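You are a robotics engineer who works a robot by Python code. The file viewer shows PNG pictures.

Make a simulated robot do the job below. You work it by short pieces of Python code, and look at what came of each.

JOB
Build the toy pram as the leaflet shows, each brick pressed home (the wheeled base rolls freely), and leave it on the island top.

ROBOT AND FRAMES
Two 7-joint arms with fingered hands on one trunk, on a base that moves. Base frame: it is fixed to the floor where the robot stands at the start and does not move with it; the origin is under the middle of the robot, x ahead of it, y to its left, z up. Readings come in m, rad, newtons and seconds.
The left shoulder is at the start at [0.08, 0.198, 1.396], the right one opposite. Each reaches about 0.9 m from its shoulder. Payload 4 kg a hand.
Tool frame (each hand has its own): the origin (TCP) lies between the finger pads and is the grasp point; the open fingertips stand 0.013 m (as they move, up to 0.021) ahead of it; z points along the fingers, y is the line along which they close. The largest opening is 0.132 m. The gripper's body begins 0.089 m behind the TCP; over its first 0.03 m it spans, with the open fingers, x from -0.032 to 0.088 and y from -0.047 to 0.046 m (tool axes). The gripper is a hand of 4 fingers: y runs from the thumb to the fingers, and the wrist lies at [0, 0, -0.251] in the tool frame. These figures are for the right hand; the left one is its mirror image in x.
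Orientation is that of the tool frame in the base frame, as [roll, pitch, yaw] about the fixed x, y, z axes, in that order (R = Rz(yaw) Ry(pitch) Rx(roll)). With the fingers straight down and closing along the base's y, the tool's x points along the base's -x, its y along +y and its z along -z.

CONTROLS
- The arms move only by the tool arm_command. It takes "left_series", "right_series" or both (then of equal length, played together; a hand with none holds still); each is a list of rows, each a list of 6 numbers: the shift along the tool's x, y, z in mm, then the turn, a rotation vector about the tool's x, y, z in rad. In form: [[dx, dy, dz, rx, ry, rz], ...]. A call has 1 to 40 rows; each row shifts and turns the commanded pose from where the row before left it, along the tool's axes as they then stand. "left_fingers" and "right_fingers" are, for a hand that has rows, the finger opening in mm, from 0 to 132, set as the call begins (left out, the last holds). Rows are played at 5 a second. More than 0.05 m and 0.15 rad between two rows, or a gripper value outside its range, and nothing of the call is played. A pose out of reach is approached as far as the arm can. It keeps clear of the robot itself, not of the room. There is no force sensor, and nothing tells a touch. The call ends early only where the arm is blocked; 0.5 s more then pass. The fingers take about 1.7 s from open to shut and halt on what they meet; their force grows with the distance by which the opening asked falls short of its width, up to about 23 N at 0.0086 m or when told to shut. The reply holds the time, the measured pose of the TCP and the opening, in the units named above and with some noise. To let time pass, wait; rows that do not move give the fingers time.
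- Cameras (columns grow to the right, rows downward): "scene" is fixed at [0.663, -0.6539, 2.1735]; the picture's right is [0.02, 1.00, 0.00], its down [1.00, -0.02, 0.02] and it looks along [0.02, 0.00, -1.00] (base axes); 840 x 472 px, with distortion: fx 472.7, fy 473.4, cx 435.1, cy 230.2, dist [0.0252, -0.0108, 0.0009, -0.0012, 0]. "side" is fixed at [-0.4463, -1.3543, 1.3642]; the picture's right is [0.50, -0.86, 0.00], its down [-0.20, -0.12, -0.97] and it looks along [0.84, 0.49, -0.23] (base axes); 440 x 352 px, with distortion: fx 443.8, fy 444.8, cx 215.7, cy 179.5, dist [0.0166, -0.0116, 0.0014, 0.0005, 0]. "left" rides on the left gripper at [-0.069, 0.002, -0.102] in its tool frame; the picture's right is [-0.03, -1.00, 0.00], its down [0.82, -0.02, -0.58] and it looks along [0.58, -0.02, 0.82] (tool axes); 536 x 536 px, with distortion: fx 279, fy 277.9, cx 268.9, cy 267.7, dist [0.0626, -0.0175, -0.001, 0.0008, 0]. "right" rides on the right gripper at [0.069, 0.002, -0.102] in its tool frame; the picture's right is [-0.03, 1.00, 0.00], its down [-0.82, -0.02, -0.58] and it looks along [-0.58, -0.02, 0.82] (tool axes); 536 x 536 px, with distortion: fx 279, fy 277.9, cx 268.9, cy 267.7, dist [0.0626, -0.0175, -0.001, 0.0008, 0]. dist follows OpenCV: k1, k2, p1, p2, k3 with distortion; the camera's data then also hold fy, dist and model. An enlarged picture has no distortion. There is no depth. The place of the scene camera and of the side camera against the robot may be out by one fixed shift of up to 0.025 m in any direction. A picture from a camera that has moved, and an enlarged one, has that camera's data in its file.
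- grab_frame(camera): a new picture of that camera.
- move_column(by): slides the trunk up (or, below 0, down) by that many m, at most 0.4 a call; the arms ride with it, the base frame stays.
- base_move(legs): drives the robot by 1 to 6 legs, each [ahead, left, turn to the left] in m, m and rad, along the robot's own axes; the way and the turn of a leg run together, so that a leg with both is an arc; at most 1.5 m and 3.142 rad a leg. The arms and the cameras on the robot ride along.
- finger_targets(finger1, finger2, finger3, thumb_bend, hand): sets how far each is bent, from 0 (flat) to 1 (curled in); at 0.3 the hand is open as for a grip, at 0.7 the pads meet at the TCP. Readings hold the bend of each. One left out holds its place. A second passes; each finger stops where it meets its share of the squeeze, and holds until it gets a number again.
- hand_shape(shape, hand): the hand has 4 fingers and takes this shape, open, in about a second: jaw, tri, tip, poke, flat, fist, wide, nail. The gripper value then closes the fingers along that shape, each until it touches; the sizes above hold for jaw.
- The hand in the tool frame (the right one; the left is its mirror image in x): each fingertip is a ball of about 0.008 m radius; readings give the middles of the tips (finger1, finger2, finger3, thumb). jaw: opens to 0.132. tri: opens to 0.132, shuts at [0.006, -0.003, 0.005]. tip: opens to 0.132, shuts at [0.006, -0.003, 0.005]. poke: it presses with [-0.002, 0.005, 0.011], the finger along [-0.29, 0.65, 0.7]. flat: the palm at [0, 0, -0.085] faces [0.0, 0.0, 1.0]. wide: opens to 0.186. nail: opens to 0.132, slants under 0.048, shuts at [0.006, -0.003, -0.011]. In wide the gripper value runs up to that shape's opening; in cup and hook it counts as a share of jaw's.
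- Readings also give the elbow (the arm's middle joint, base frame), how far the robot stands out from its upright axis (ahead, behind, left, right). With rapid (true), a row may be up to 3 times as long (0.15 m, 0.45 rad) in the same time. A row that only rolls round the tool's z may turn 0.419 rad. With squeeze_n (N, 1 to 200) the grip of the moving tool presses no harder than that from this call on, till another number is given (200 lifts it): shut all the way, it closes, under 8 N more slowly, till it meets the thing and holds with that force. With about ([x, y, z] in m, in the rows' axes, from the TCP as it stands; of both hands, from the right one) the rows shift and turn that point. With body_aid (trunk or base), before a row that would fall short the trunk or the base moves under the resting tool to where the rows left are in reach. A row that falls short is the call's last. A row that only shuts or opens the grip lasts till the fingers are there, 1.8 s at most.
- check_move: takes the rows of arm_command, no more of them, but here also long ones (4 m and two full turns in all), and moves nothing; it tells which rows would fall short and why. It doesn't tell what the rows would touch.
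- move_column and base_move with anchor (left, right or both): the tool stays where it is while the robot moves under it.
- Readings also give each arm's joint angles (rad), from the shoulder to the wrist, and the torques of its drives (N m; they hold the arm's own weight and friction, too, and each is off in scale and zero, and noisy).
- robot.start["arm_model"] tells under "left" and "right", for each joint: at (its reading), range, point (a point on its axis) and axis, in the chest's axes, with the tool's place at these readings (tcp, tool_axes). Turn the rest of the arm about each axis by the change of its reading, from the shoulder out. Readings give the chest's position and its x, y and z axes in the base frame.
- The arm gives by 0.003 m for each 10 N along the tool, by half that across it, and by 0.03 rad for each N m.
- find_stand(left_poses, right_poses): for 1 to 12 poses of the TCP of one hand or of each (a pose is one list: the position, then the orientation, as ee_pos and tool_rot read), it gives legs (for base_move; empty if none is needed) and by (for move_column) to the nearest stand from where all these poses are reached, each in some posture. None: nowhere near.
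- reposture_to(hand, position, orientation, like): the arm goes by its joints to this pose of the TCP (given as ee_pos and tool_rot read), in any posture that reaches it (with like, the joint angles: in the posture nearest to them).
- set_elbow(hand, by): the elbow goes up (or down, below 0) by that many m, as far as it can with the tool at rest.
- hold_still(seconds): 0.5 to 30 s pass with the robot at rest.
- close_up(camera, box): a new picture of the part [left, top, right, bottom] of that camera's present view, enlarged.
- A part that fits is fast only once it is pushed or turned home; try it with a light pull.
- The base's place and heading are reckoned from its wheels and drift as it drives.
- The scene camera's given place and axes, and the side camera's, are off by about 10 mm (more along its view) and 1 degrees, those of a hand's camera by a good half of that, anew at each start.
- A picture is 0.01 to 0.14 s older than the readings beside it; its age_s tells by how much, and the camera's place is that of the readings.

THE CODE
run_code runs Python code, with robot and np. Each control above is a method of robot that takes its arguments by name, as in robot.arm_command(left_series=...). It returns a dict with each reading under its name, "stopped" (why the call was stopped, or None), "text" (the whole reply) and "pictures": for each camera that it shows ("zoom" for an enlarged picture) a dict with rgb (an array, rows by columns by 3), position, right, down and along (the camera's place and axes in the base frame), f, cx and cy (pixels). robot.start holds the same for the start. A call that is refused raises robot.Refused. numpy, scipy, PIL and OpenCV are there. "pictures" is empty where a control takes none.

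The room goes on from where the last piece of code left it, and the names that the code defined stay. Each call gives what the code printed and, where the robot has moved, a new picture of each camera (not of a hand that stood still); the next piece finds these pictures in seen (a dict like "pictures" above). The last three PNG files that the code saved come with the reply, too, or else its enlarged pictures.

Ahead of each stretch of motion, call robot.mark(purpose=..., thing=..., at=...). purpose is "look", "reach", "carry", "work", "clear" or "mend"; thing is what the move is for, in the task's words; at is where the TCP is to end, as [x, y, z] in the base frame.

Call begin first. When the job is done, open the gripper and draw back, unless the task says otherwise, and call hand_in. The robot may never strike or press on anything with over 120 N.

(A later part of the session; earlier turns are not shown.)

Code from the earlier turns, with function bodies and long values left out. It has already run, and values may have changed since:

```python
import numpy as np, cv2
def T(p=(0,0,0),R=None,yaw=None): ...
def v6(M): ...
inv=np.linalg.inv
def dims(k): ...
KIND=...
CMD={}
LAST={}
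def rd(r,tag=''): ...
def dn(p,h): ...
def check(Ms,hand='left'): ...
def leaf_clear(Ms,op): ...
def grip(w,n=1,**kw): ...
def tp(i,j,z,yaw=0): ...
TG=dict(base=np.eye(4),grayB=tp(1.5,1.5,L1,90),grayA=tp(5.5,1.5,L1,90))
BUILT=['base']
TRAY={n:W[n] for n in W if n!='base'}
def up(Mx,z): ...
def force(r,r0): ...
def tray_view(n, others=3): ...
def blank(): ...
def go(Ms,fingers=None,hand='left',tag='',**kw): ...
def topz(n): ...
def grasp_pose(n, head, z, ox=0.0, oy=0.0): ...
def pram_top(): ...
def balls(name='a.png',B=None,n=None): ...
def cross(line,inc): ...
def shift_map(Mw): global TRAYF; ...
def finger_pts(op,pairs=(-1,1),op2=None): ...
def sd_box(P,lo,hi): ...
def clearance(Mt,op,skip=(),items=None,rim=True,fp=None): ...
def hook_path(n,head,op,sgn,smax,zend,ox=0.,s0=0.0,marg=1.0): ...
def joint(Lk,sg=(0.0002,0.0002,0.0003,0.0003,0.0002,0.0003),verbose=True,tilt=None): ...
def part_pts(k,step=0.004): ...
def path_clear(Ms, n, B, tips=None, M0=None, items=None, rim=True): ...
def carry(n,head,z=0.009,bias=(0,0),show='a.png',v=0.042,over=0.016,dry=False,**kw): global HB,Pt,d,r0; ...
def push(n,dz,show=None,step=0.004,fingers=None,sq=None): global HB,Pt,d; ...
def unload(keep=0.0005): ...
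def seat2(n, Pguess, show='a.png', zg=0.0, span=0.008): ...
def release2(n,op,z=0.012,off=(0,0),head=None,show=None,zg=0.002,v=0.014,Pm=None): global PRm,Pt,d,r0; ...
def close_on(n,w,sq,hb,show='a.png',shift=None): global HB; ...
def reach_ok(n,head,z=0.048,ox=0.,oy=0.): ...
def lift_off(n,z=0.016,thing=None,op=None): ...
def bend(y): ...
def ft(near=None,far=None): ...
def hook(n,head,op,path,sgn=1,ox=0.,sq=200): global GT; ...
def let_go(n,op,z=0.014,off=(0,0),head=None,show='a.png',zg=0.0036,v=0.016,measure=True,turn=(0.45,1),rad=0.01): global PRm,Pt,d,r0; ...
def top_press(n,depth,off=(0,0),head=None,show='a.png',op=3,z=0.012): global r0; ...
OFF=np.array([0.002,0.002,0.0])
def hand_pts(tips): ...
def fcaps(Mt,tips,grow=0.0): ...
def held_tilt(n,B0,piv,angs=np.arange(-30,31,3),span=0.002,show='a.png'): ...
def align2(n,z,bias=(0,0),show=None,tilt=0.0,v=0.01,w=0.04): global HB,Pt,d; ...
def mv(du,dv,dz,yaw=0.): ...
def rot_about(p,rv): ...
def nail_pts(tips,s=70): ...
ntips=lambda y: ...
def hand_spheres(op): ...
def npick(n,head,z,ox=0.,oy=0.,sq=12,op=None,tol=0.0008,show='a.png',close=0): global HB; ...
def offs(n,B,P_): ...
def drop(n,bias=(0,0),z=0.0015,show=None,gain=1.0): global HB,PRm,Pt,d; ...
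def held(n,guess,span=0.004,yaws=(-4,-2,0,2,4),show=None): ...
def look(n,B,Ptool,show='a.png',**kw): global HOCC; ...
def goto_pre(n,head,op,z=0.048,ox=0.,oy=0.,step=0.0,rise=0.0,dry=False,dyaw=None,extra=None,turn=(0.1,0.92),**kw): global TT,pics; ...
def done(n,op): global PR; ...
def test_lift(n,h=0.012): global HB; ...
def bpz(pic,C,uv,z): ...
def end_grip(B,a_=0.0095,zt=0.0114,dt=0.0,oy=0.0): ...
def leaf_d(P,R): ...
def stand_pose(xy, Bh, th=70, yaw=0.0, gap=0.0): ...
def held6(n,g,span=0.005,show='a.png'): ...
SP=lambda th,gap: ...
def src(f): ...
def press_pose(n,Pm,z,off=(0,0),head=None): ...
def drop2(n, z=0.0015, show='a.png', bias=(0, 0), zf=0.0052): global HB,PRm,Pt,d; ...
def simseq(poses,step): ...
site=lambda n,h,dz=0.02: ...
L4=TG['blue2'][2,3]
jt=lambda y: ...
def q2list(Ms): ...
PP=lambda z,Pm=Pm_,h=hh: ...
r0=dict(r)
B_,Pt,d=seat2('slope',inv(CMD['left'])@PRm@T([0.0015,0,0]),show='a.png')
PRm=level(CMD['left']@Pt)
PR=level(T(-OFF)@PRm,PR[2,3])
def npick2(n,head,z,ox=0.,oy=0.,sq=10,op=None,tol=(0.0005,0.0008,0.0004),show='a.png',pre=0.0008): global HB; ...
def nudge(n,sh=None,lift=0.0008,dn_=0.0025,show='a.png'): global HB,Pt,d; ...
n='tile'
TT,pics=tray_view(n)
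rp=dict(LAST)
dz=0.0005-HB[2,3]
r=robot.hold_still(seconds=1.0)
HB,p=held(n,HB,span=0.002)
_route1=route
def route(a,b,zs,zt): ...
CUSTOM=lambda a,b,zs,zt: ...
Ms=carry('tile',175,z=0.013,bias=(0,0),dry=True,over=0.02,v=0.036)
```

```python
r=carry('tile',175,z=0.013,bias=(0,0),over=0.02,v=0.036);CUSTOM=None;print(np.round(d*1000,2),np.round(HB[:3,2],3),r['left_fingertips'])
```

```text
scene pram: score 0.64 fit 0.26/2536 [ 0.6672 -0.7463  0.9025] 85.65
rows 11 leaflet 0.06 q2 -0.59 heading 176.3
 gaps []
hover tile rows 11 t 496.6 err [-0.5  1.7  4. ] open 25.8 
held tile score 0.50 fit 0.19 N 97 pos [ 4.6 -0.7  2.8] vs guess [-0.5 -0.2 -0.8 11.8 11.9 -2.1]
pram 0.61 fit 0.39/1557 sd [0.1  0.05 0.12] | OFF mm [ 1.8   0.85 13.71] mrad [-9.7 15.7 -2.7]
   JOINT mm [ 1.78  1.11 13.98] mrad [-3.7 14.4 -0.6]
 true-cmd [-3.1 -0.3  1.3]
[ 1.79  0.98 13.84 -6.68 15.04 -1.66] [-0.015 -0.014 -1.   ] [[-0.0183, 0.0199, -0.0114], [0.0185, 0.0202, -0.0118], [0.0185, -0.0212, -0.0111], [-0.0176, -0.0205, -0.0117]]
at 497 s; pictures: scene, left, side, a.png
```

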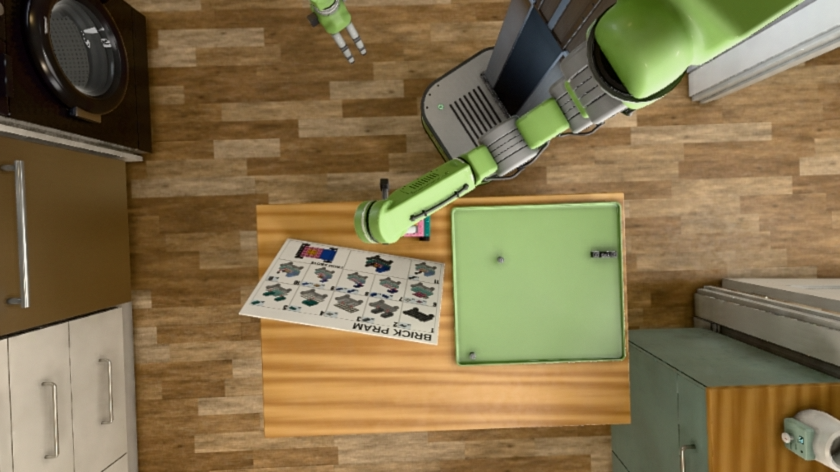

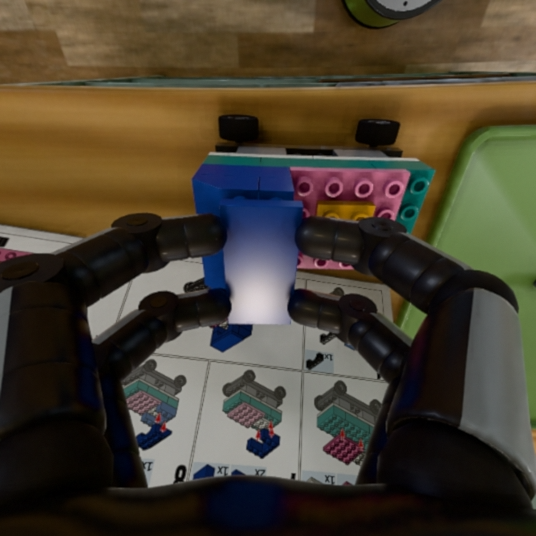

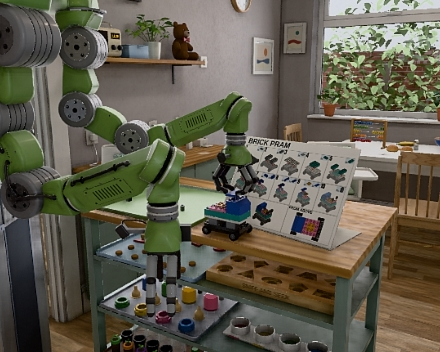

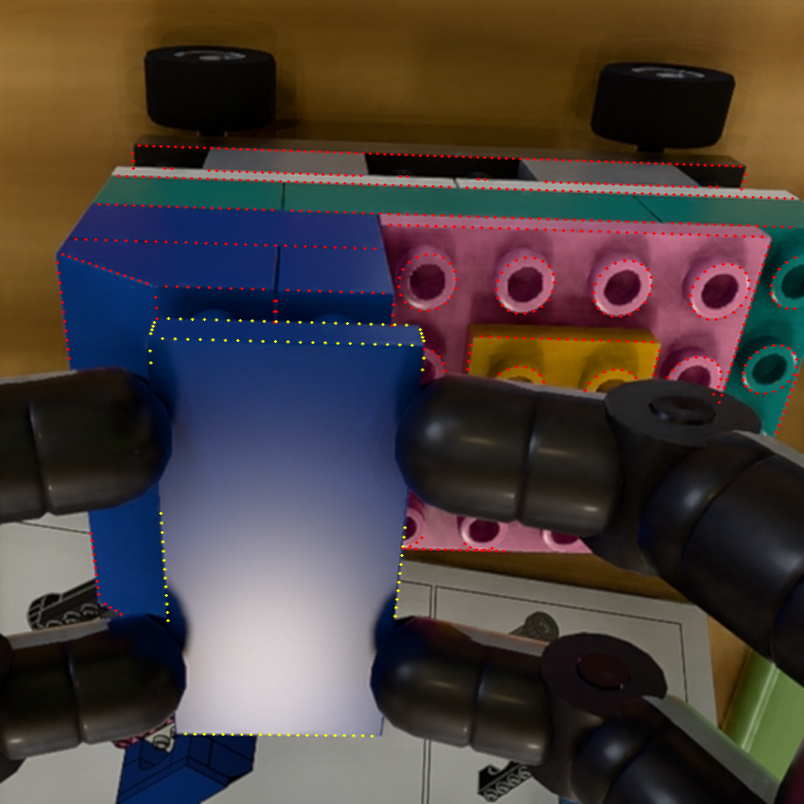

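```python
r=align2('tile',0.0064,bias=(0,0),tilt=0.7,show='a.png');print(np.round(d*1000,2),r['left_fingertips'],force(r,r0))
```

```text
align rows 2 t 497.2 err [0.6 1.4 3.3] open 25.8 
held tile score 0.49 fit 0.21 N 99 pos [ 4.5 -0.6  2.7] vs guess [-0.2 -0.  -0.2 -0.4  1.   0.3]
pram 0.63 fit 0.38/1535 sd [0.1  0.05 0.1 ] | OFF mm [ 0.3  -0.36  6.3 ] mrad [-7.7  4.9 -3.2]
   JOINT mm [ 0.26 -0.02  6.82] mrad [1.9 2.1 0. ]
[ 0.28 -0.19  6.56 -2.88  3.51 -1.58] [[-0.0183, 0.0199, -0.0114], [0.0185, 0.0202, -0.0118], [0.0185, -0.0212, -0.0111], [-0.0176, -0.0205, -0.0117]] -0.0
at 497 s; pictures: scene, left, side, a.png
```

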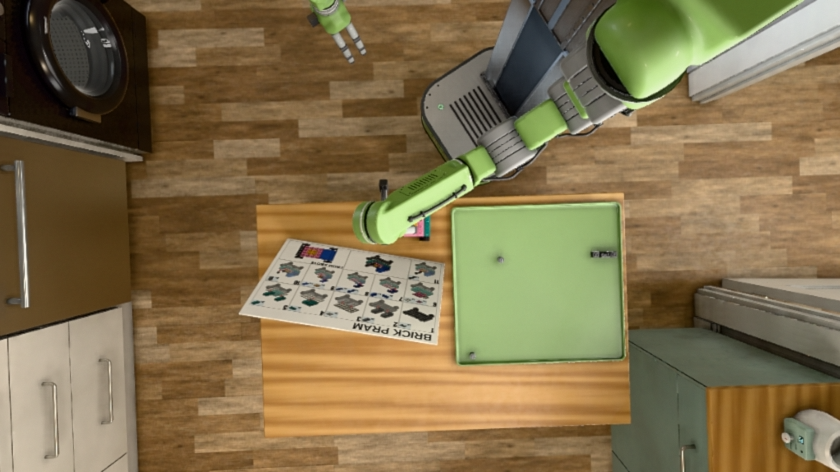

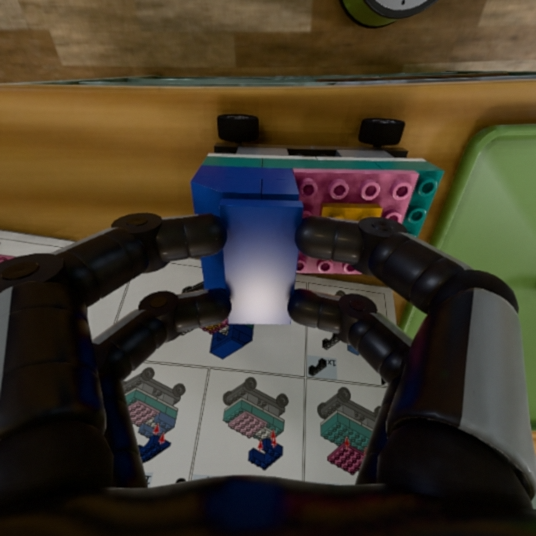

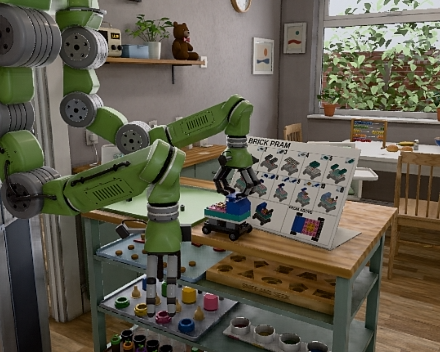

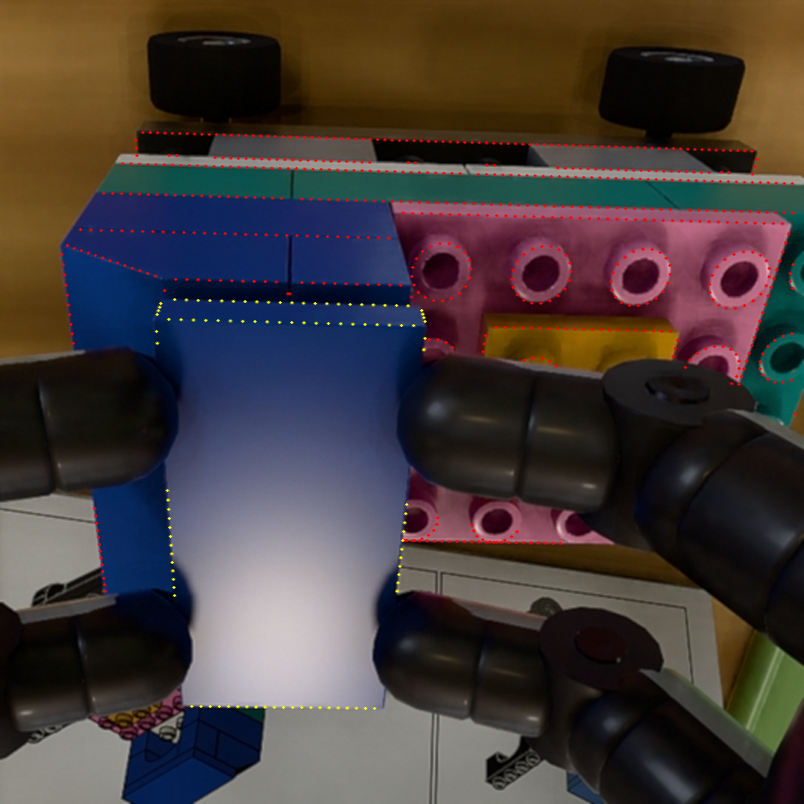

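```python
r=drop('tile',z=0.0012,show='a.png');print(r['left_fingertips'],np.round(v6(inv(PRm)@CMD['left']@Pt)*1000,1))
```

```text
set down rows 3 t 498.0 err [0.6 2.3 4.9] open 25.9 
held tile score 0.49 fit 0.22 N 99 pos [ 4.5 -0.6  2.5] vs guess [-0.3 -0.  -0.3 -3.   5.5  0.3]
pram 0.63 fit 0.39/1541 sd [0.1  0.05 0.1 ] | OFF mm [ 0.08 -0.49  2.9 ] mrad [-9.8  4.1 -2.2]
   JOINT mm [ 0.06 -0.26  3.21] mrad [-2.3  4.6 -0.6]
 F 2.1 [ 0.07 -0.37  3.06 -6.06  4.37 -1.42]
[[-0.0183, 0.0199, -0.0114], [0.0185, 0.0202, -0.0118], [0.0185, -0.0212, -0.0111], [-0.0176, -0.0205, -0.0117]] [ 0.2  0.5 -1.6  0.7 -2.7  1.9]
at 498 s; pictures: scene, left, side, a.png
```

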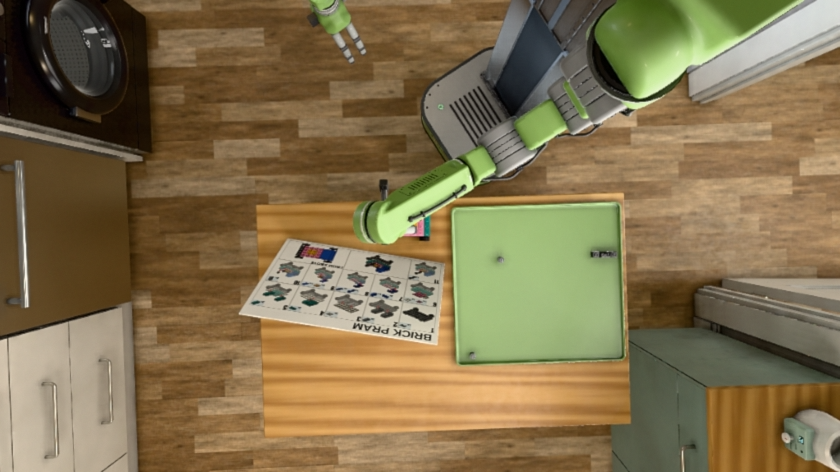

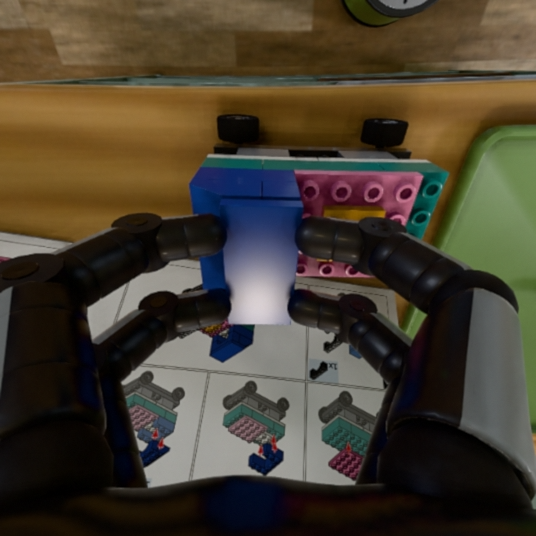

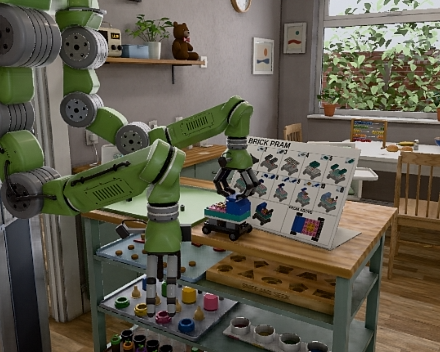

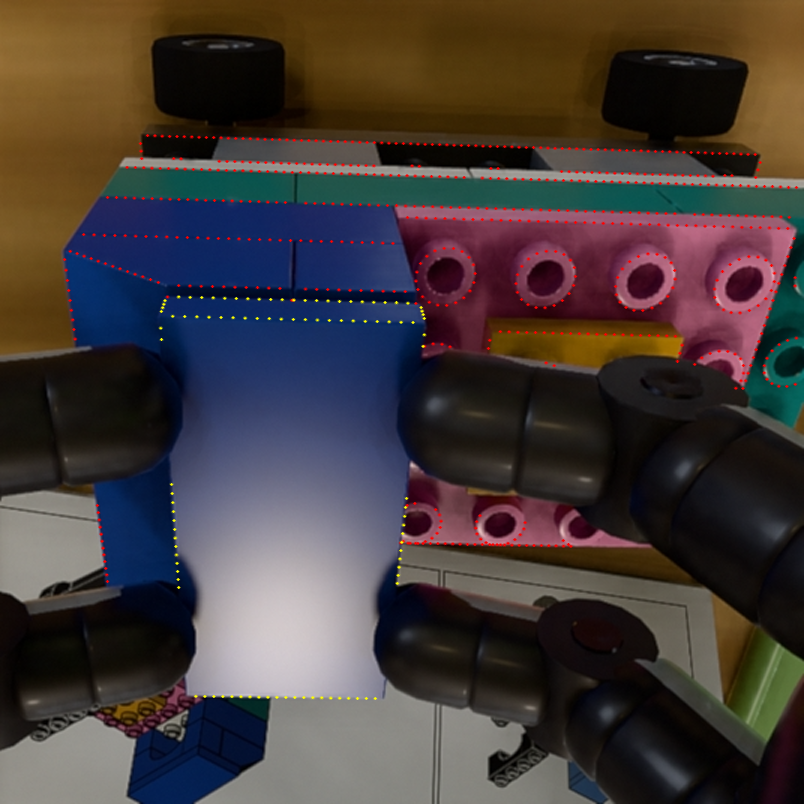

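```python
r=push('tile',0.016,show='a.png',fingers=0,sq=23);print(np.round(d*1000,2))
```

```text
push rows 4 t 499.1 err [ 1.3 -1.5 16.5] open 26.9 
 F 28.1 [[-0.0181, 0.0193, -0.0116], [0.0179, 0.021, -0.0127], [0.018, -0.021, -0.0122], [-0.0174, -0.021, -0.0116]]
held tile score 0.54 fit 0.35 N 100 pos [ 4.3 -0.5  1.3] vs guess [-0.1  0.1  0.8 -8.1 -1.3  4.4]
pram 0.61 fit 0.43/1559 sd [0.1  0.06 0.1 ] | OFF mm [ 0.1  -0.36 -0.41] mrad [-10.6   8.3   2. ]
   JOINT mm [ 0.04 -0.1  -0.35] mrad [-6.5  6.9  1.1]
 give/roll [  0.9   1.  -12.9   5.9 -13.7   2.5]
[ 0.07 -0.23 -0.38 -8.55  7.62  1.53]
at 499 s; pictures: scene, left, side, a.png
```

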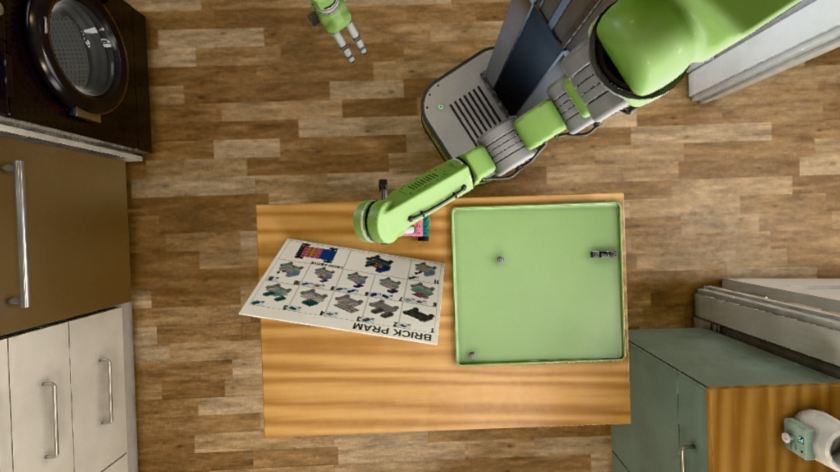

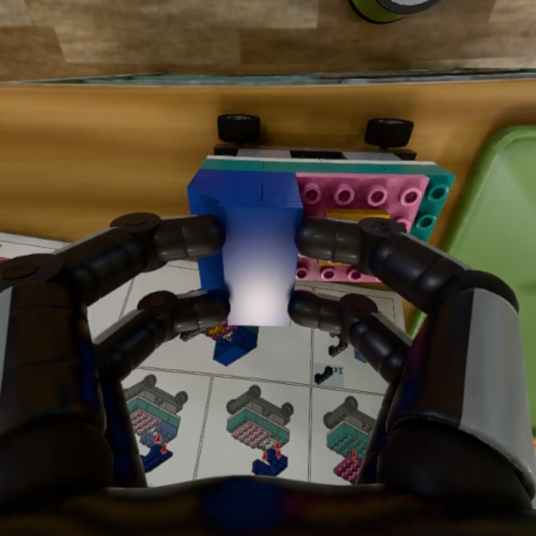

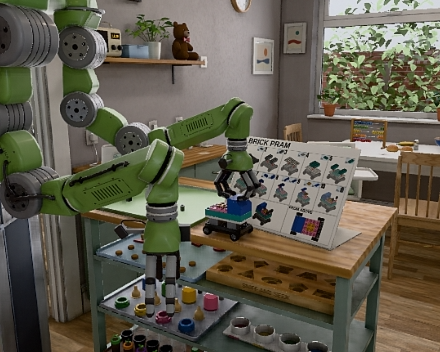

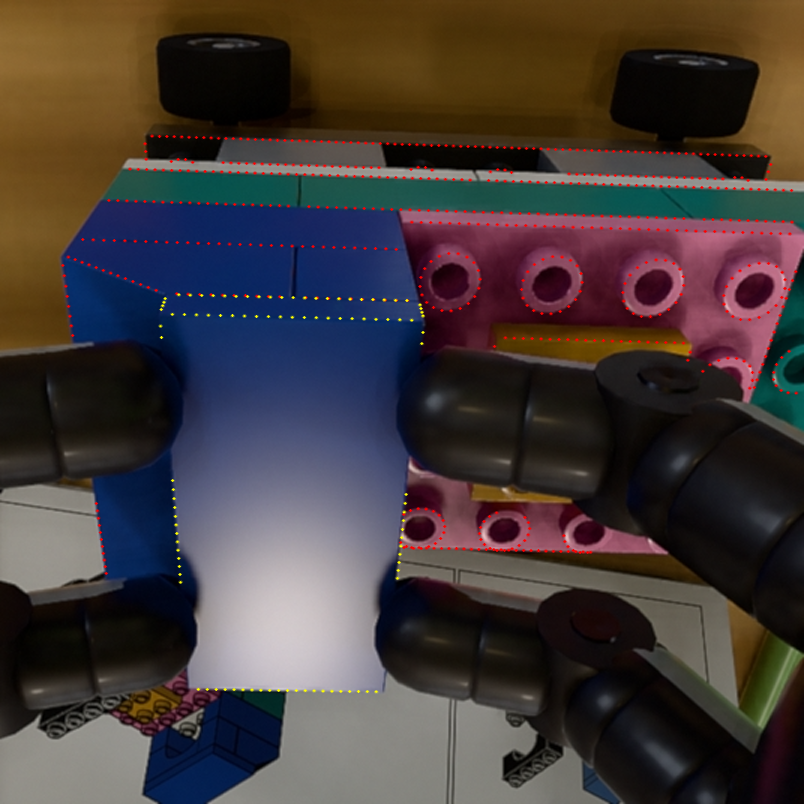

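```python
r=done('tile',34)
it={m:PR@TG[m] for m in BUILT};print(dims(KIND['round1']))
for n,h in (('round1',85),('round2',115),('round2',125)):
    it2=dict(it)
    if n=='round2': it2['round1']=PR@TG['round1']
    for y in (0.013,0.018):
        g=dn((PR@TG[n])[:3,3]+[0,0,0.006],np.radians(h))@T([-0.018,0,0]);print(n,h,y,clearance(g,0,items=it2,rim=False,fp=nail_pts([[-0.018,0.005 if y<0.014 else y,-0.011],[0.018,y,-0.011],[0.018,-y,-0.011],[-0.018,-0.005 if y<0.014 else -y,-0.011]])))
n='round1'
for h in (85,110,130):
    CUSTOM=lambda a,b,zs,zt:[[a[0]+0.004,a[1]+0.012,zs-0.006],[0.765,-0.61,0.995],[b[0]+0.002,b[1]-0.006,b[2]+0.014]]
    Ms=goto_pre(n,h,24,z=0.042,ox=0.018,rise=1,dry=True);print(h,q2list(Ms+[up(Ms[-1],-0.036)]))
```

```text
unload rows 2 t 499.8 err [-0.3  0.2  4.8] open 25.6 
open rows 1 t 501.4 err [-0.5  2.2  3.5] open 33.8 
[[-0.019, 0.0241, -0.0116], [0.0182, 0.0249, -0.0117], [0.0183, -0.0244, -0.0105], [-0.018, -0.0249, -0.0102]]
(0.00788, 0.00788, 0.0191)
round1 85 0.013 {'teal1': 3.0, 'pink': 2.7}
round1 85 0.018 {'teal1': 2.3, 'pink': 2.7}
round2 115 0.013 {'teal1': 2.4, 'pink': 0.4, 'round1': 4.8}
round2 115 0.018 {'teal1': 2.3, 'pink': 1.6, 'round1': 3.0}
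round2 125 0.013 {'teal1': 2.6, 'pink': 0.4}
round2 125 0.018 {'teal1': 2.4, 'pink': 0.4}
rows 18 leaflet 0.054 q2 -0.67 heading 85.0
 gaps []
85 [-0.08 -0.09 -0.11 -0.18 -0.25 -0.31 -0.36 -0.4  -0.44 -0.48 -0.52 -0.55 -0.59 -0.62 -0.65 -0.67 -0.67 -0.67 -0.62]
rows 15 leaflet 0.059 q2 -0.66 heading 110.0
 gaps []
110 [-0.08 -0.09 -0.11 -0.18 -0.26 -0.33 -0.39 -0.44 -0.48 -0.53 -0.58 -0.62 -0.66 -0.66 -0.66 -0.61]
rows 13 leaflet 0.062 q2 -0.65 heading 130.0
 gaps []
130 [-0.08 -0.09 -0.11 -0.18 -0.27 -0.35 -0.41 -0.47 -0.53 -0.59 -0.63 -0.65 -0.64 -0.59]
at 501 s; pictures: scene, left, side
```

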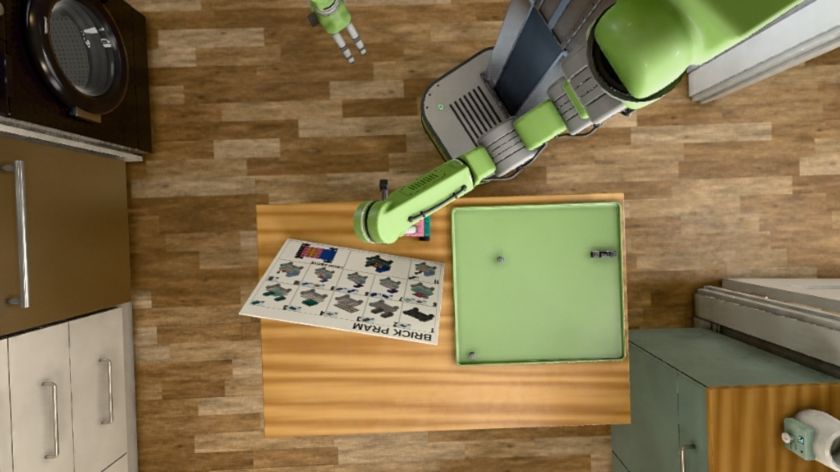

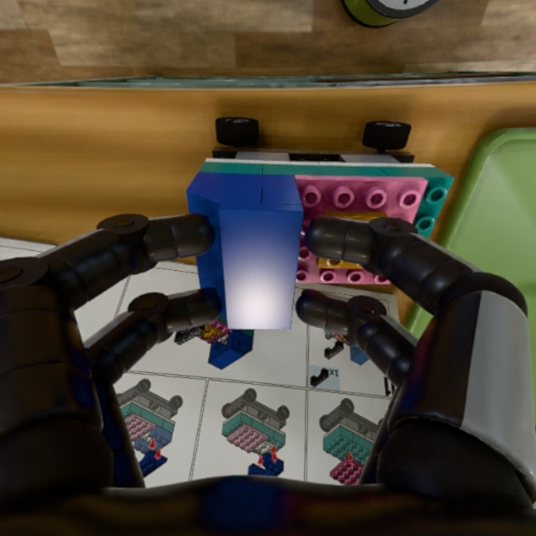

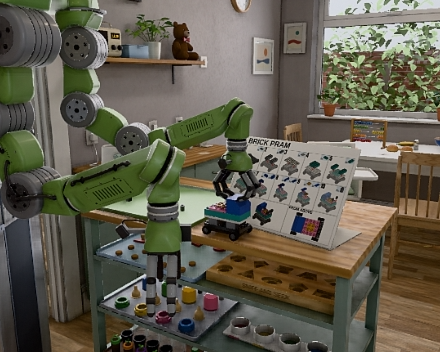

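```python
TG['round2']=tp(7,0,L4);TG['round1']=tp(7,3,L4);CUSTOM=None
n='round2';print(TRAY[n][:3,3])
for h in (85,110,130,160):
    Ms=goto_pre(n,h,24,z=0.042,ox=0.018,rise=1,dry=True);g=grasp_pose(n,h,0.0065,0.018)
    print(h,clearance(g,0,skip=(n,),fp=nail_pts(ntips(0.02))),round(leaf_clear([g],0.05),3),q2list(Ms).min(),check(Ms+[up(Ms[-1],-0.038)],'left')[:150].replace('\n',' '))
```

```text
[ 1.0263 -0.5947  0.882 ]
rows 18 leaflet 0.038 q2 -0.48 heading 85.0
 gaps []
85 {'rim': -1.1} 0.089 -0.48 left hand would fall short: row 19 (row 19: the arm is stretched; short by 0.012 m and 0.0 rad; the last pose is in reach with the trunk moved by -0.0
rows 17 leaflet 0.025 q2 -0.48 heading 110.0
 gaps []
110 {'rim': 0.0} 0.083 -0.48 every row is in reach left fingertips at the last pose, as now bent (base frame): [[0.992, -0.564, 0.9], [1.003, -0.598, 0.9], [1.05, -0.58, 0.9], [1.
rows 17 leaflet 0.017 q2 -0.46 heading 130.0
 gaps []
130 {'rim': 0.6} 0.077 -0.46 every row is in reach left fingertips at the last pose, as now bent (base frame): [[0.985, -0.578, 0.9], [1.008, -0.606, 0.9], [1.046, -0.573, 0.9], [
rows 16 leaflet 0.012 q2 -0.45 heading 160.0
 gaps []
160 {'rim': 4.4} 0.068 -0.45 every row is in reach left fingertips at the last pose, as now bent (base frame): [[0.985, -0.6, 0.9], [1.019, -0.613, 0.9], [1.035, -0.566, 0.9], [1.
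at 501 s; pictures: scene, side
```

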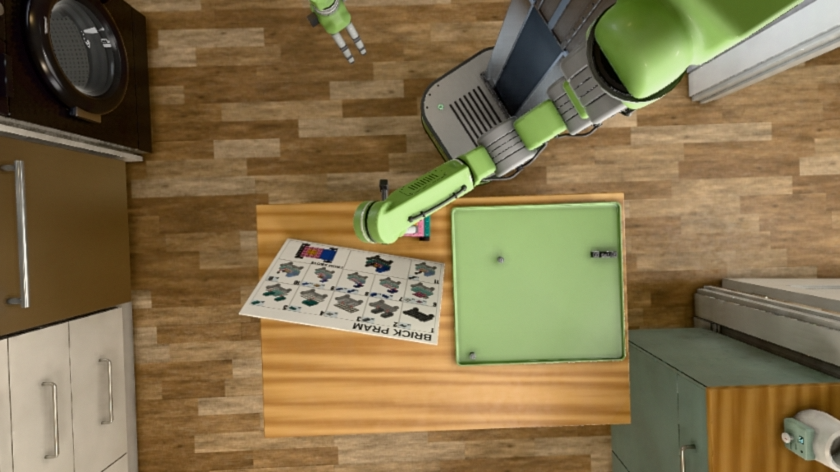

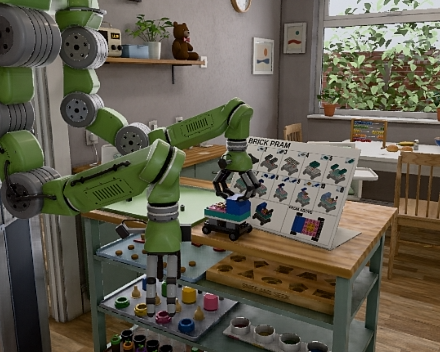

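```python
CUSTOM=lambda a,b,zs,zt:[[a[0]+0.006,a[1]+0.012,zs-0.004],[0.775,-0.585,1.015],[0.89,-0.552,0.985],[b[0]-0.004,b[1]+0.003,b[2]+0.016]]
Ms=goto_pre(n,160,24,z=0.044,ox=0.018,rise=1,dry=True);print(q2list(Ms),[float(round(leaf_clear([m],0.045),3)) for m in Ms],check(Ms,'left')[:40])
assert leaf_clear(Ms,0.045)>0.025
r=goto_pre(n,160,24,z=0.044,ox=0.018,rise=1);CUSTOM=None
B,p=held(n,inv(TT)@TRAY[n],span=0.002);balls('a.png',B,n);print(np.round((inv(TT)@TRAY[n])[:3,3]*1000,1),np.round(B[:3,2],3),r['left_fingertips'],r['left_joint angles'])
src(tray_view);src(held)
```

```text
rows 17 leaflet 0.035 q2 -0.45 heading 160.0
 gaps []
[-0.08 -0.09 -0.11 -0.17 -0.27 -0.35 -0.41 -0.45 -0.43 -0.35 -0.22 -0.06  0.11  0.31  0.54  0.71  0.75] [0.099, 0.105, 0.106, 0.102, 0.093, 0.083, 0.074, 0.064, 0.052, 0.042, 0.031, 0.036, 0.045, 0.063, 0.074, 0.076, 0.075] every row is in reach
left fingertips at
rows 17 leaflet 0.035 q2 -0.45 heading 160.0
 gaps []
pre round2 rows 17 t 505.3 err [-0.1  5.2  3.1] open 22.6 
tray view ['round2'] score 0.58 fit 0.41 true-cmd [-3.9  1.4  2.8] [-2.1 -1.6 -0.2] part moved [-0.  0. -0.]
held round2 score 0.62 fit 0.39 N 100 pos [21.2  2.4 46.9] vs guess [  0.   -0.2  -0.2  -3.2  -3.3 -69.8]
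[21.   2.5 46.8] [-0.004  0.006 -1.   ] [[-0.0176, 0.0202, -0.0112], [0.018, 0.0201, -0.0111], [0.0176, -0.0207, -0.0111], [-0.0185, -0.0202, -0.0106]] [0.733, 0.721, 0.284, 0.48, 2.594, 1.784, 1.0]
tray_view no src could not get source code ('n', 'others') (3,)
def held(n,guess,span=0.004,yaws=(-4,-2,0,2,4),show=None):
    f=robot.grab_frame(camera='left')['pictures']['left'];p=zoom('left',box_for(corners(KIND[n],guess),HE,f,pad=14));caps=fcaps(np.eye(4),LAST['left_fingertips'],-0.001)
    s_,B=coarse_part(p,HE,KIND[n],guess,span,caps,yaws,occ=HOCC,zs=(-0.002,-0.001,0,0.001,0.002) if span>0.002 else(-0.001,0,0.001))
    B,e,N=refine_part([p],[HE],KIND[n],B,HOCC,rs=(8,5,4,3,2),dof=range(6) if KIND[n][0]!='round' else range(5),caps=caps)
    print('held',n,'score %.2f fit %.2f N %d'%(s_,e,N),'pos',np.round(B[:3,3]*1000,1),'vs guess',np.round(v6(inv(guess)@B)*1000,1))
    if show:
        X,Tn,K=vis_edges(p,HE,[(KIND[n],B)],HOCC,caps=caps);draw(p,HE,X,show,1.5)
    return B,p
at 505 s; pictures: scene, left, side, n.png, a.png
```

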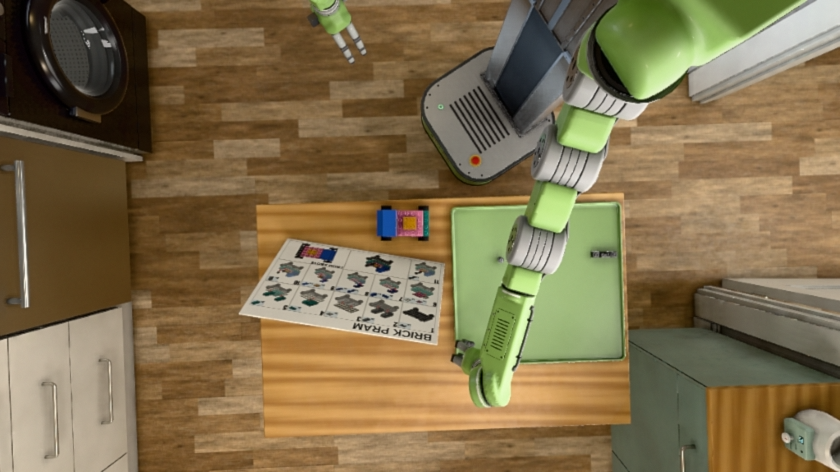

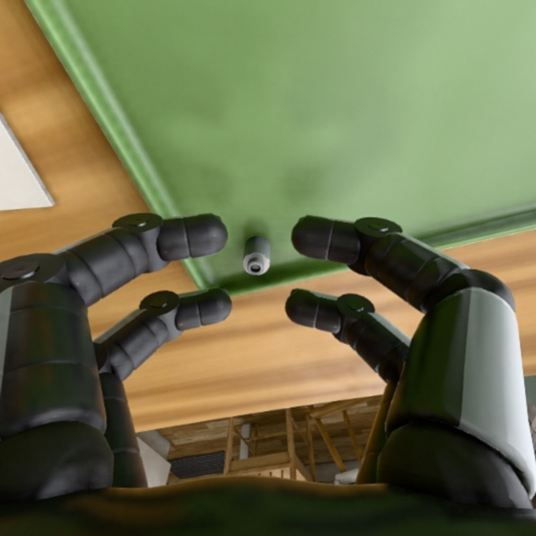

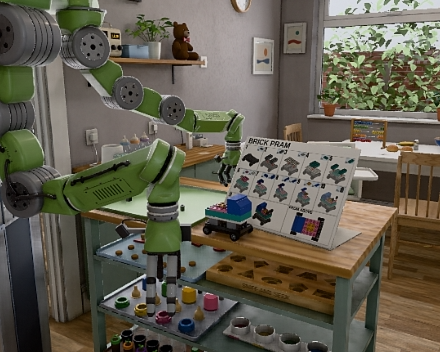

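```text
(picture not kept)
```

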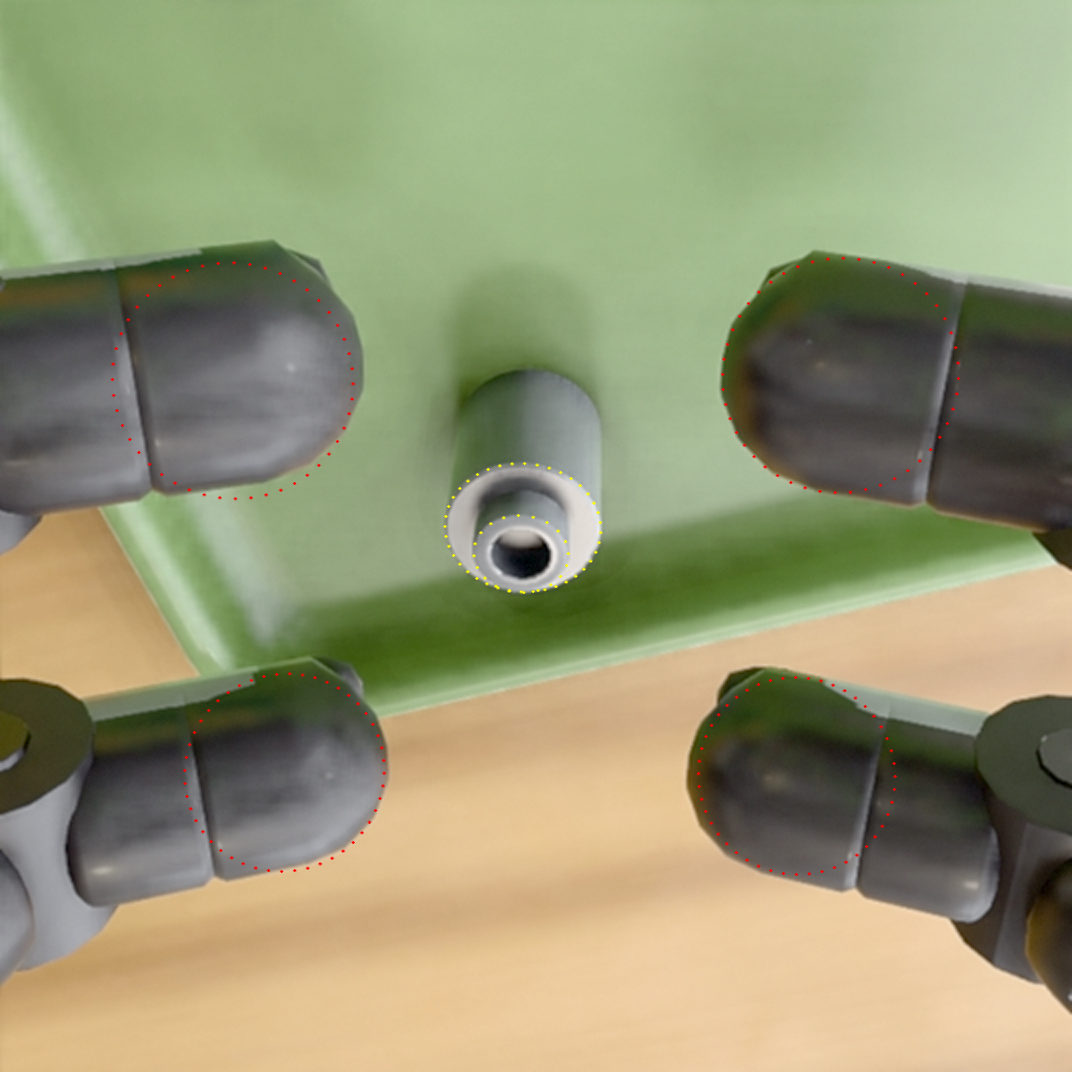

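```python
r=npick2('round2',160,0.0062,ox=0.019,sq=8,op=None,pre=0.001,tol=(0.0005,0.001,0.0009))
```

```text
down rows 6 t 507.4 err [-1.2  2.6  2.4] open 22.6 
held round2 score 0.77 fit 0.30 N 96 pos [20.2 -1.5  7.1] vs guess [ 1.2 -1.5  0.1 -6.4 -1.2 34.9]
 F -0.3 [[-0.0176, 0.0202, -0.0112], [0.018, 0.0201, -0.0111], [0.0176, -0.0207, -0.0111], [-0.0185, -0.0202, -0.0106]]
centre rows 1 t 508.1 err [-1.1  2.9  2.4] open 22.6 
held round2 score 0.70 fit 0.30 N 100 pos [18.7  0.5  6.6] vs guess [-0.4  0.5 -0.4  0.3 -0.7 69.8]
grip 0 rows 1 t 510.0 err [-1.3  2.8  2.3] open 3.9 
 F 0.6 [[-0.018, 0.0041, -0.0117], [0.018, 0.0138, -0.0123], [0.0179, -0.0126, -0.0129], [-0.0175, -0.007, -0.0111]]
held round2 score 0.75 fit 0.36 N 75 pos [18.7  0.4  5.3] vs guess [ 0.1 -0.1  1.3  0.7 18.9 69.8]
 up [-0.012 -0.014 -1.   ]
at 510 s; pictures: scene, left, side, a.png
```

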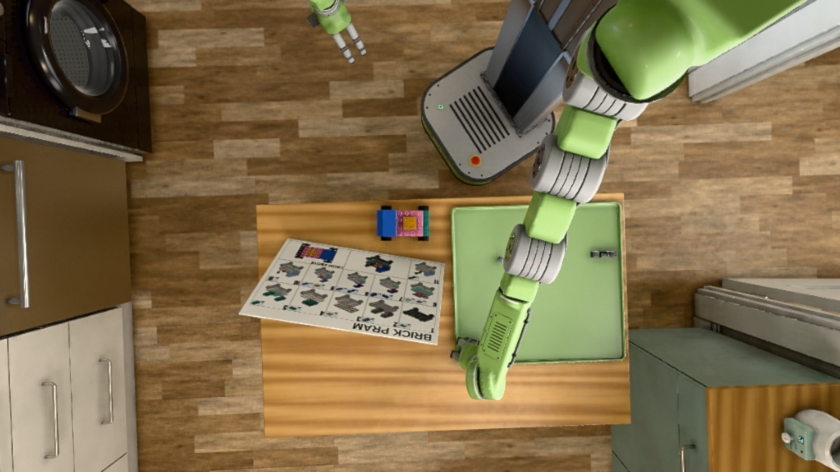

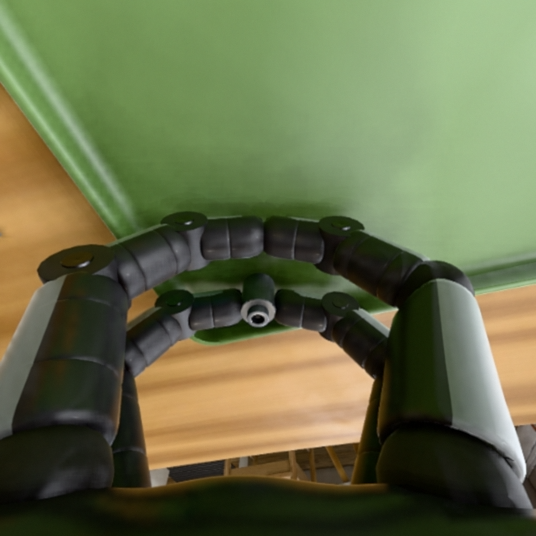

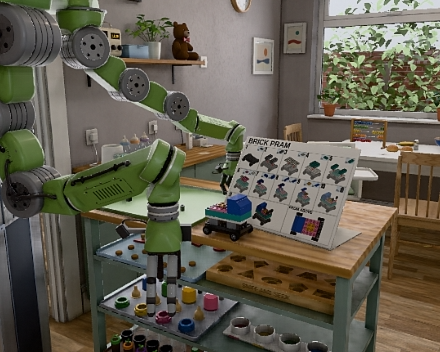

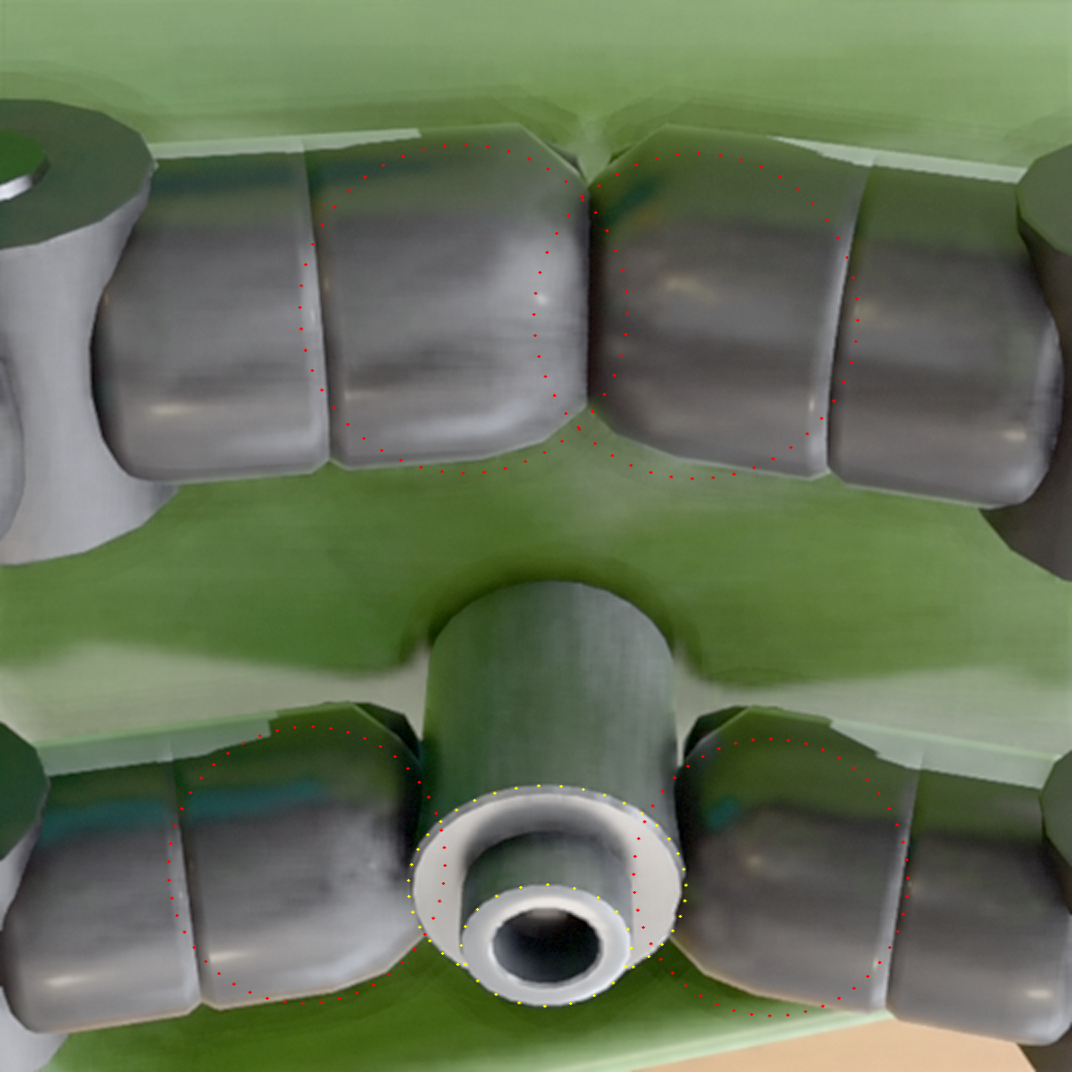

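```python
def unyaw(B):
    z=B[:3,2];x=np.array([1.,0,0])-z*z[0];x/=np.linalg.norm(x);B=B.copy();B[:3,0]=x;B[:3,1]=np.cross(z,x);return B
HB=unyaw(HB);test_lift(n);HB=unyaw(HB)
r=robot.hold_still(seconds=0.8);rd(r,'hold');print(r['left_fingertips'])
HB,p=held(n,HB,span=0.002,yaws=(0,),show='a.png');print(np.round(HB[:3,2],3))
CUSTOM=lambda a,b,zs,zt:[[a[0],a[1],zs],[0.775,-0.585,0.99],[0.89,-0.555,0.96],[b[0]-0.004,b[1]+0.003,zt]]
Ms=carry(n,85,z=0.014,bias=(0.004,0),dry=True,over=-0.012,v=0.04);print(check(Ms,'left')[:60],q2list(Ms),[float(round(leaf_clear([m],0.04),3)) for m in Ms]);print(np.round([m[:3,3] for m in Ms],3))
```

```text
lift rows 3 t 511.2 err [-2.7  3.4  2.8] open 3.0 
[[-0.0171, 0.0039, -0.0105], [0.0185, 0.0131, -0.0112], [0.0179, -0.0126, -0.0129], [-0.0175, -0.007, -0.0111]]
sunk? [(-0.002, 0.57), (0, 0.67), (0.002, 0.66), (0.005, 0.32), (0.008, 0.29), (0.011, 0.25)]
held round2 score 0.66 fit 0.31 N 73 pos [18.7 -0.1  5.6] vs guess [ 0.2 -0.1 -0.2 13.9 -2.9 69.8]
 up [-0.014  0.    -1.   ]
[[-0.0171, 0.0039, -0.0105], [0.0185, 0.0131, -0.0112], [0.0179, -0.0126, -0.0129], [-0.0175, -0.007, -0.0111]]
held round2 score 0.70 fit 0.28 N 75 pos [18.6 -0.1  5.5] vs guess [-0.1  0.   0.1  0.5 -0.6  0. ]
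[-0.015  0.001 -1.   ]
scene pram: score 0.69 fit 0.24/2053 [ 0.667  -0.7493  0.9025] 85.71
rows 14 leaflet 0.047 q2 -0.56 heading 85.7
 gaps []
every row is in reach
left fingertips at the last pose, as n [ 0.81  0.62  0.39  0.21  0.04 -0.11 -0.24 -0.36 -0.46 -0.53 -0.56 -0.55 -0.52 -0.51] [0.071, 0.069, 0.066, 0.06, 0.043, 0.04, 0.05, 0.057, 0.059, 0.05, 0.051, 0.065, 0.07, 0.066]
[[ 1.013 -0.588  0.905]
 [ 0.999 -0.583  0.923]
 [ 0.969 -0.575  0.937]
 [ 0.939 -0.568  0.946]
 [ 0.908 -0.563  0.955]
 [ 0.878 -0.563  0.963]
 [ 0.847 -0.567  0.971]
 [ 0.817 -0.575  0.979]
 [ 0.788 -0.587  0.985]
 [ 0.761 -0.605  0.989]
 [ 0.738 -0.627  0.991]
 [ 0.713 -0.654  0.989]
 [ 0.699 -0.67   0.981]
 [ 0.699 -0.671  0.973]]
at 512 s; pictures: scene, left, side, a.png
```

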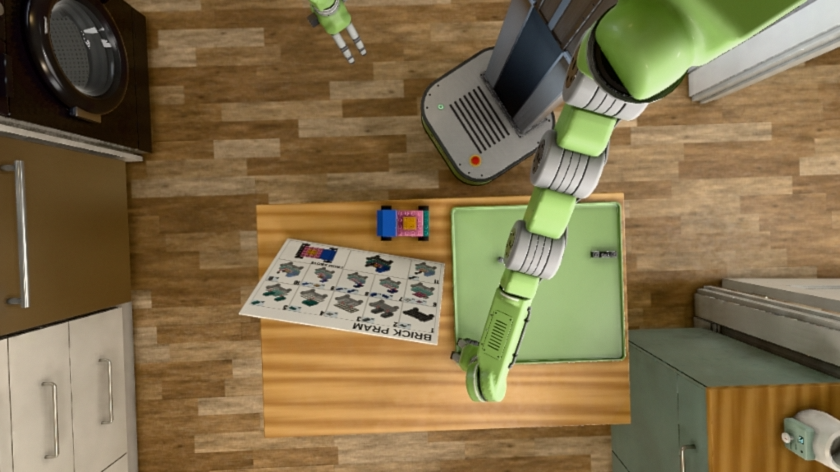

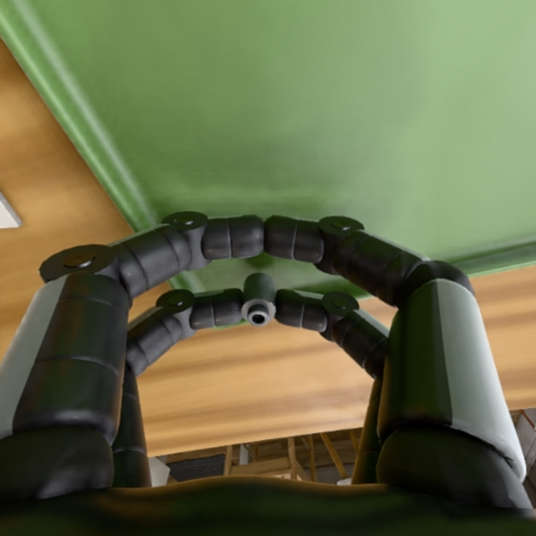

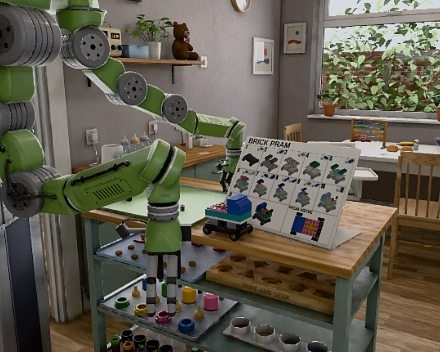

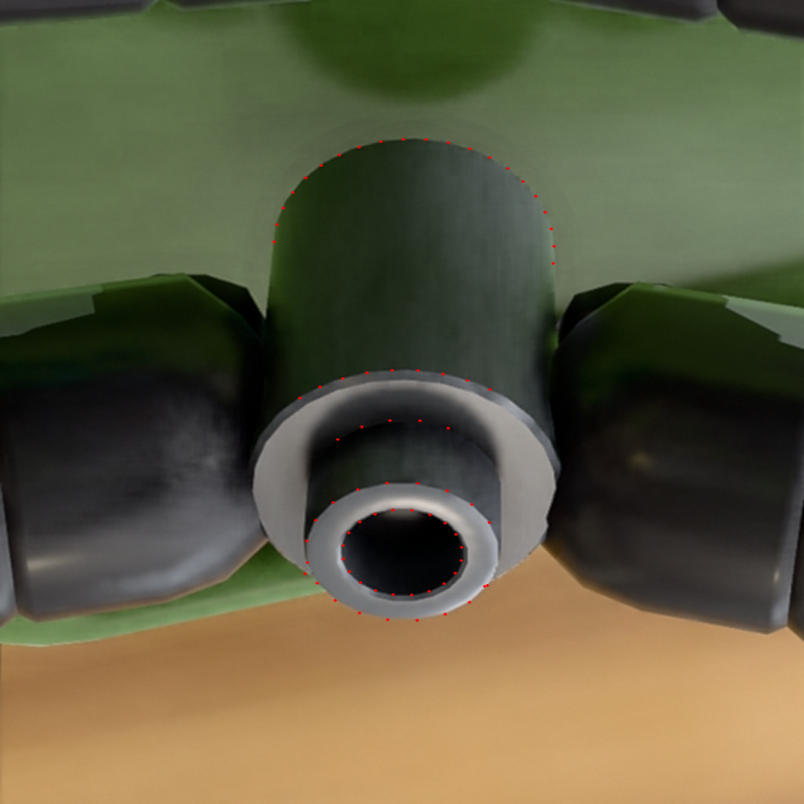

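```python
_held0=held
def held(n,guess,span=0.004,yaws=(-4,-2,0,2,4),show=None):
    return _held0(n,guess,span,(0,) if KIND[n][0]=='round' else yaws,show)
r=carry(n,85,z=0.014,bias=(0.004,0),over=-0.012,v=0.04);CUSTOM=None;print(np.round(d*1000,2),np.round(HB[:3,2],3),r['left_fingertips'])
```

```text
scene pram: score 0.68 fit 0.24/2052 [ 0.667  -0.7493  0.9025] 85.71
rows 14 leaflet 0.047 q2 -0.56 heading 85.7
 gaps []
hover round2 rows 14 t 515.8 err [-0.9  1.8  2.7] open 3.0 
held round2 score 0.54 fit 0.29 N 72 pos [18.5 -0.2  5.4] vs guess [-0.2  0.1  0.   2.5  2.8 -0. ]
pram 0.54 fit 0.53/1225 sd [0.27 0.15 0.11] | OFF mm [ 6.84  0.41 15.04] mrad [-3.6 -5.9  4. ]
   JOINT mm [ 6.38  0.47 14.24] mrad [-4.8 -4.6  4.3]
 true-cmd [-2.4  0.6  0.8]
[ 6.61  0.44 14.64 -4.21 -5.23  4.14] [-0.01   0.004 -1.   ] [[-0.0171, 0.0039, -0.0105], [0.0185, 0.0131, -0.0112], [0.0179, -0.0126, -0.0129], [-0.0175, -0.007, -0.0111]]
at 516 s; pictures: scene, left, side, a.png
```

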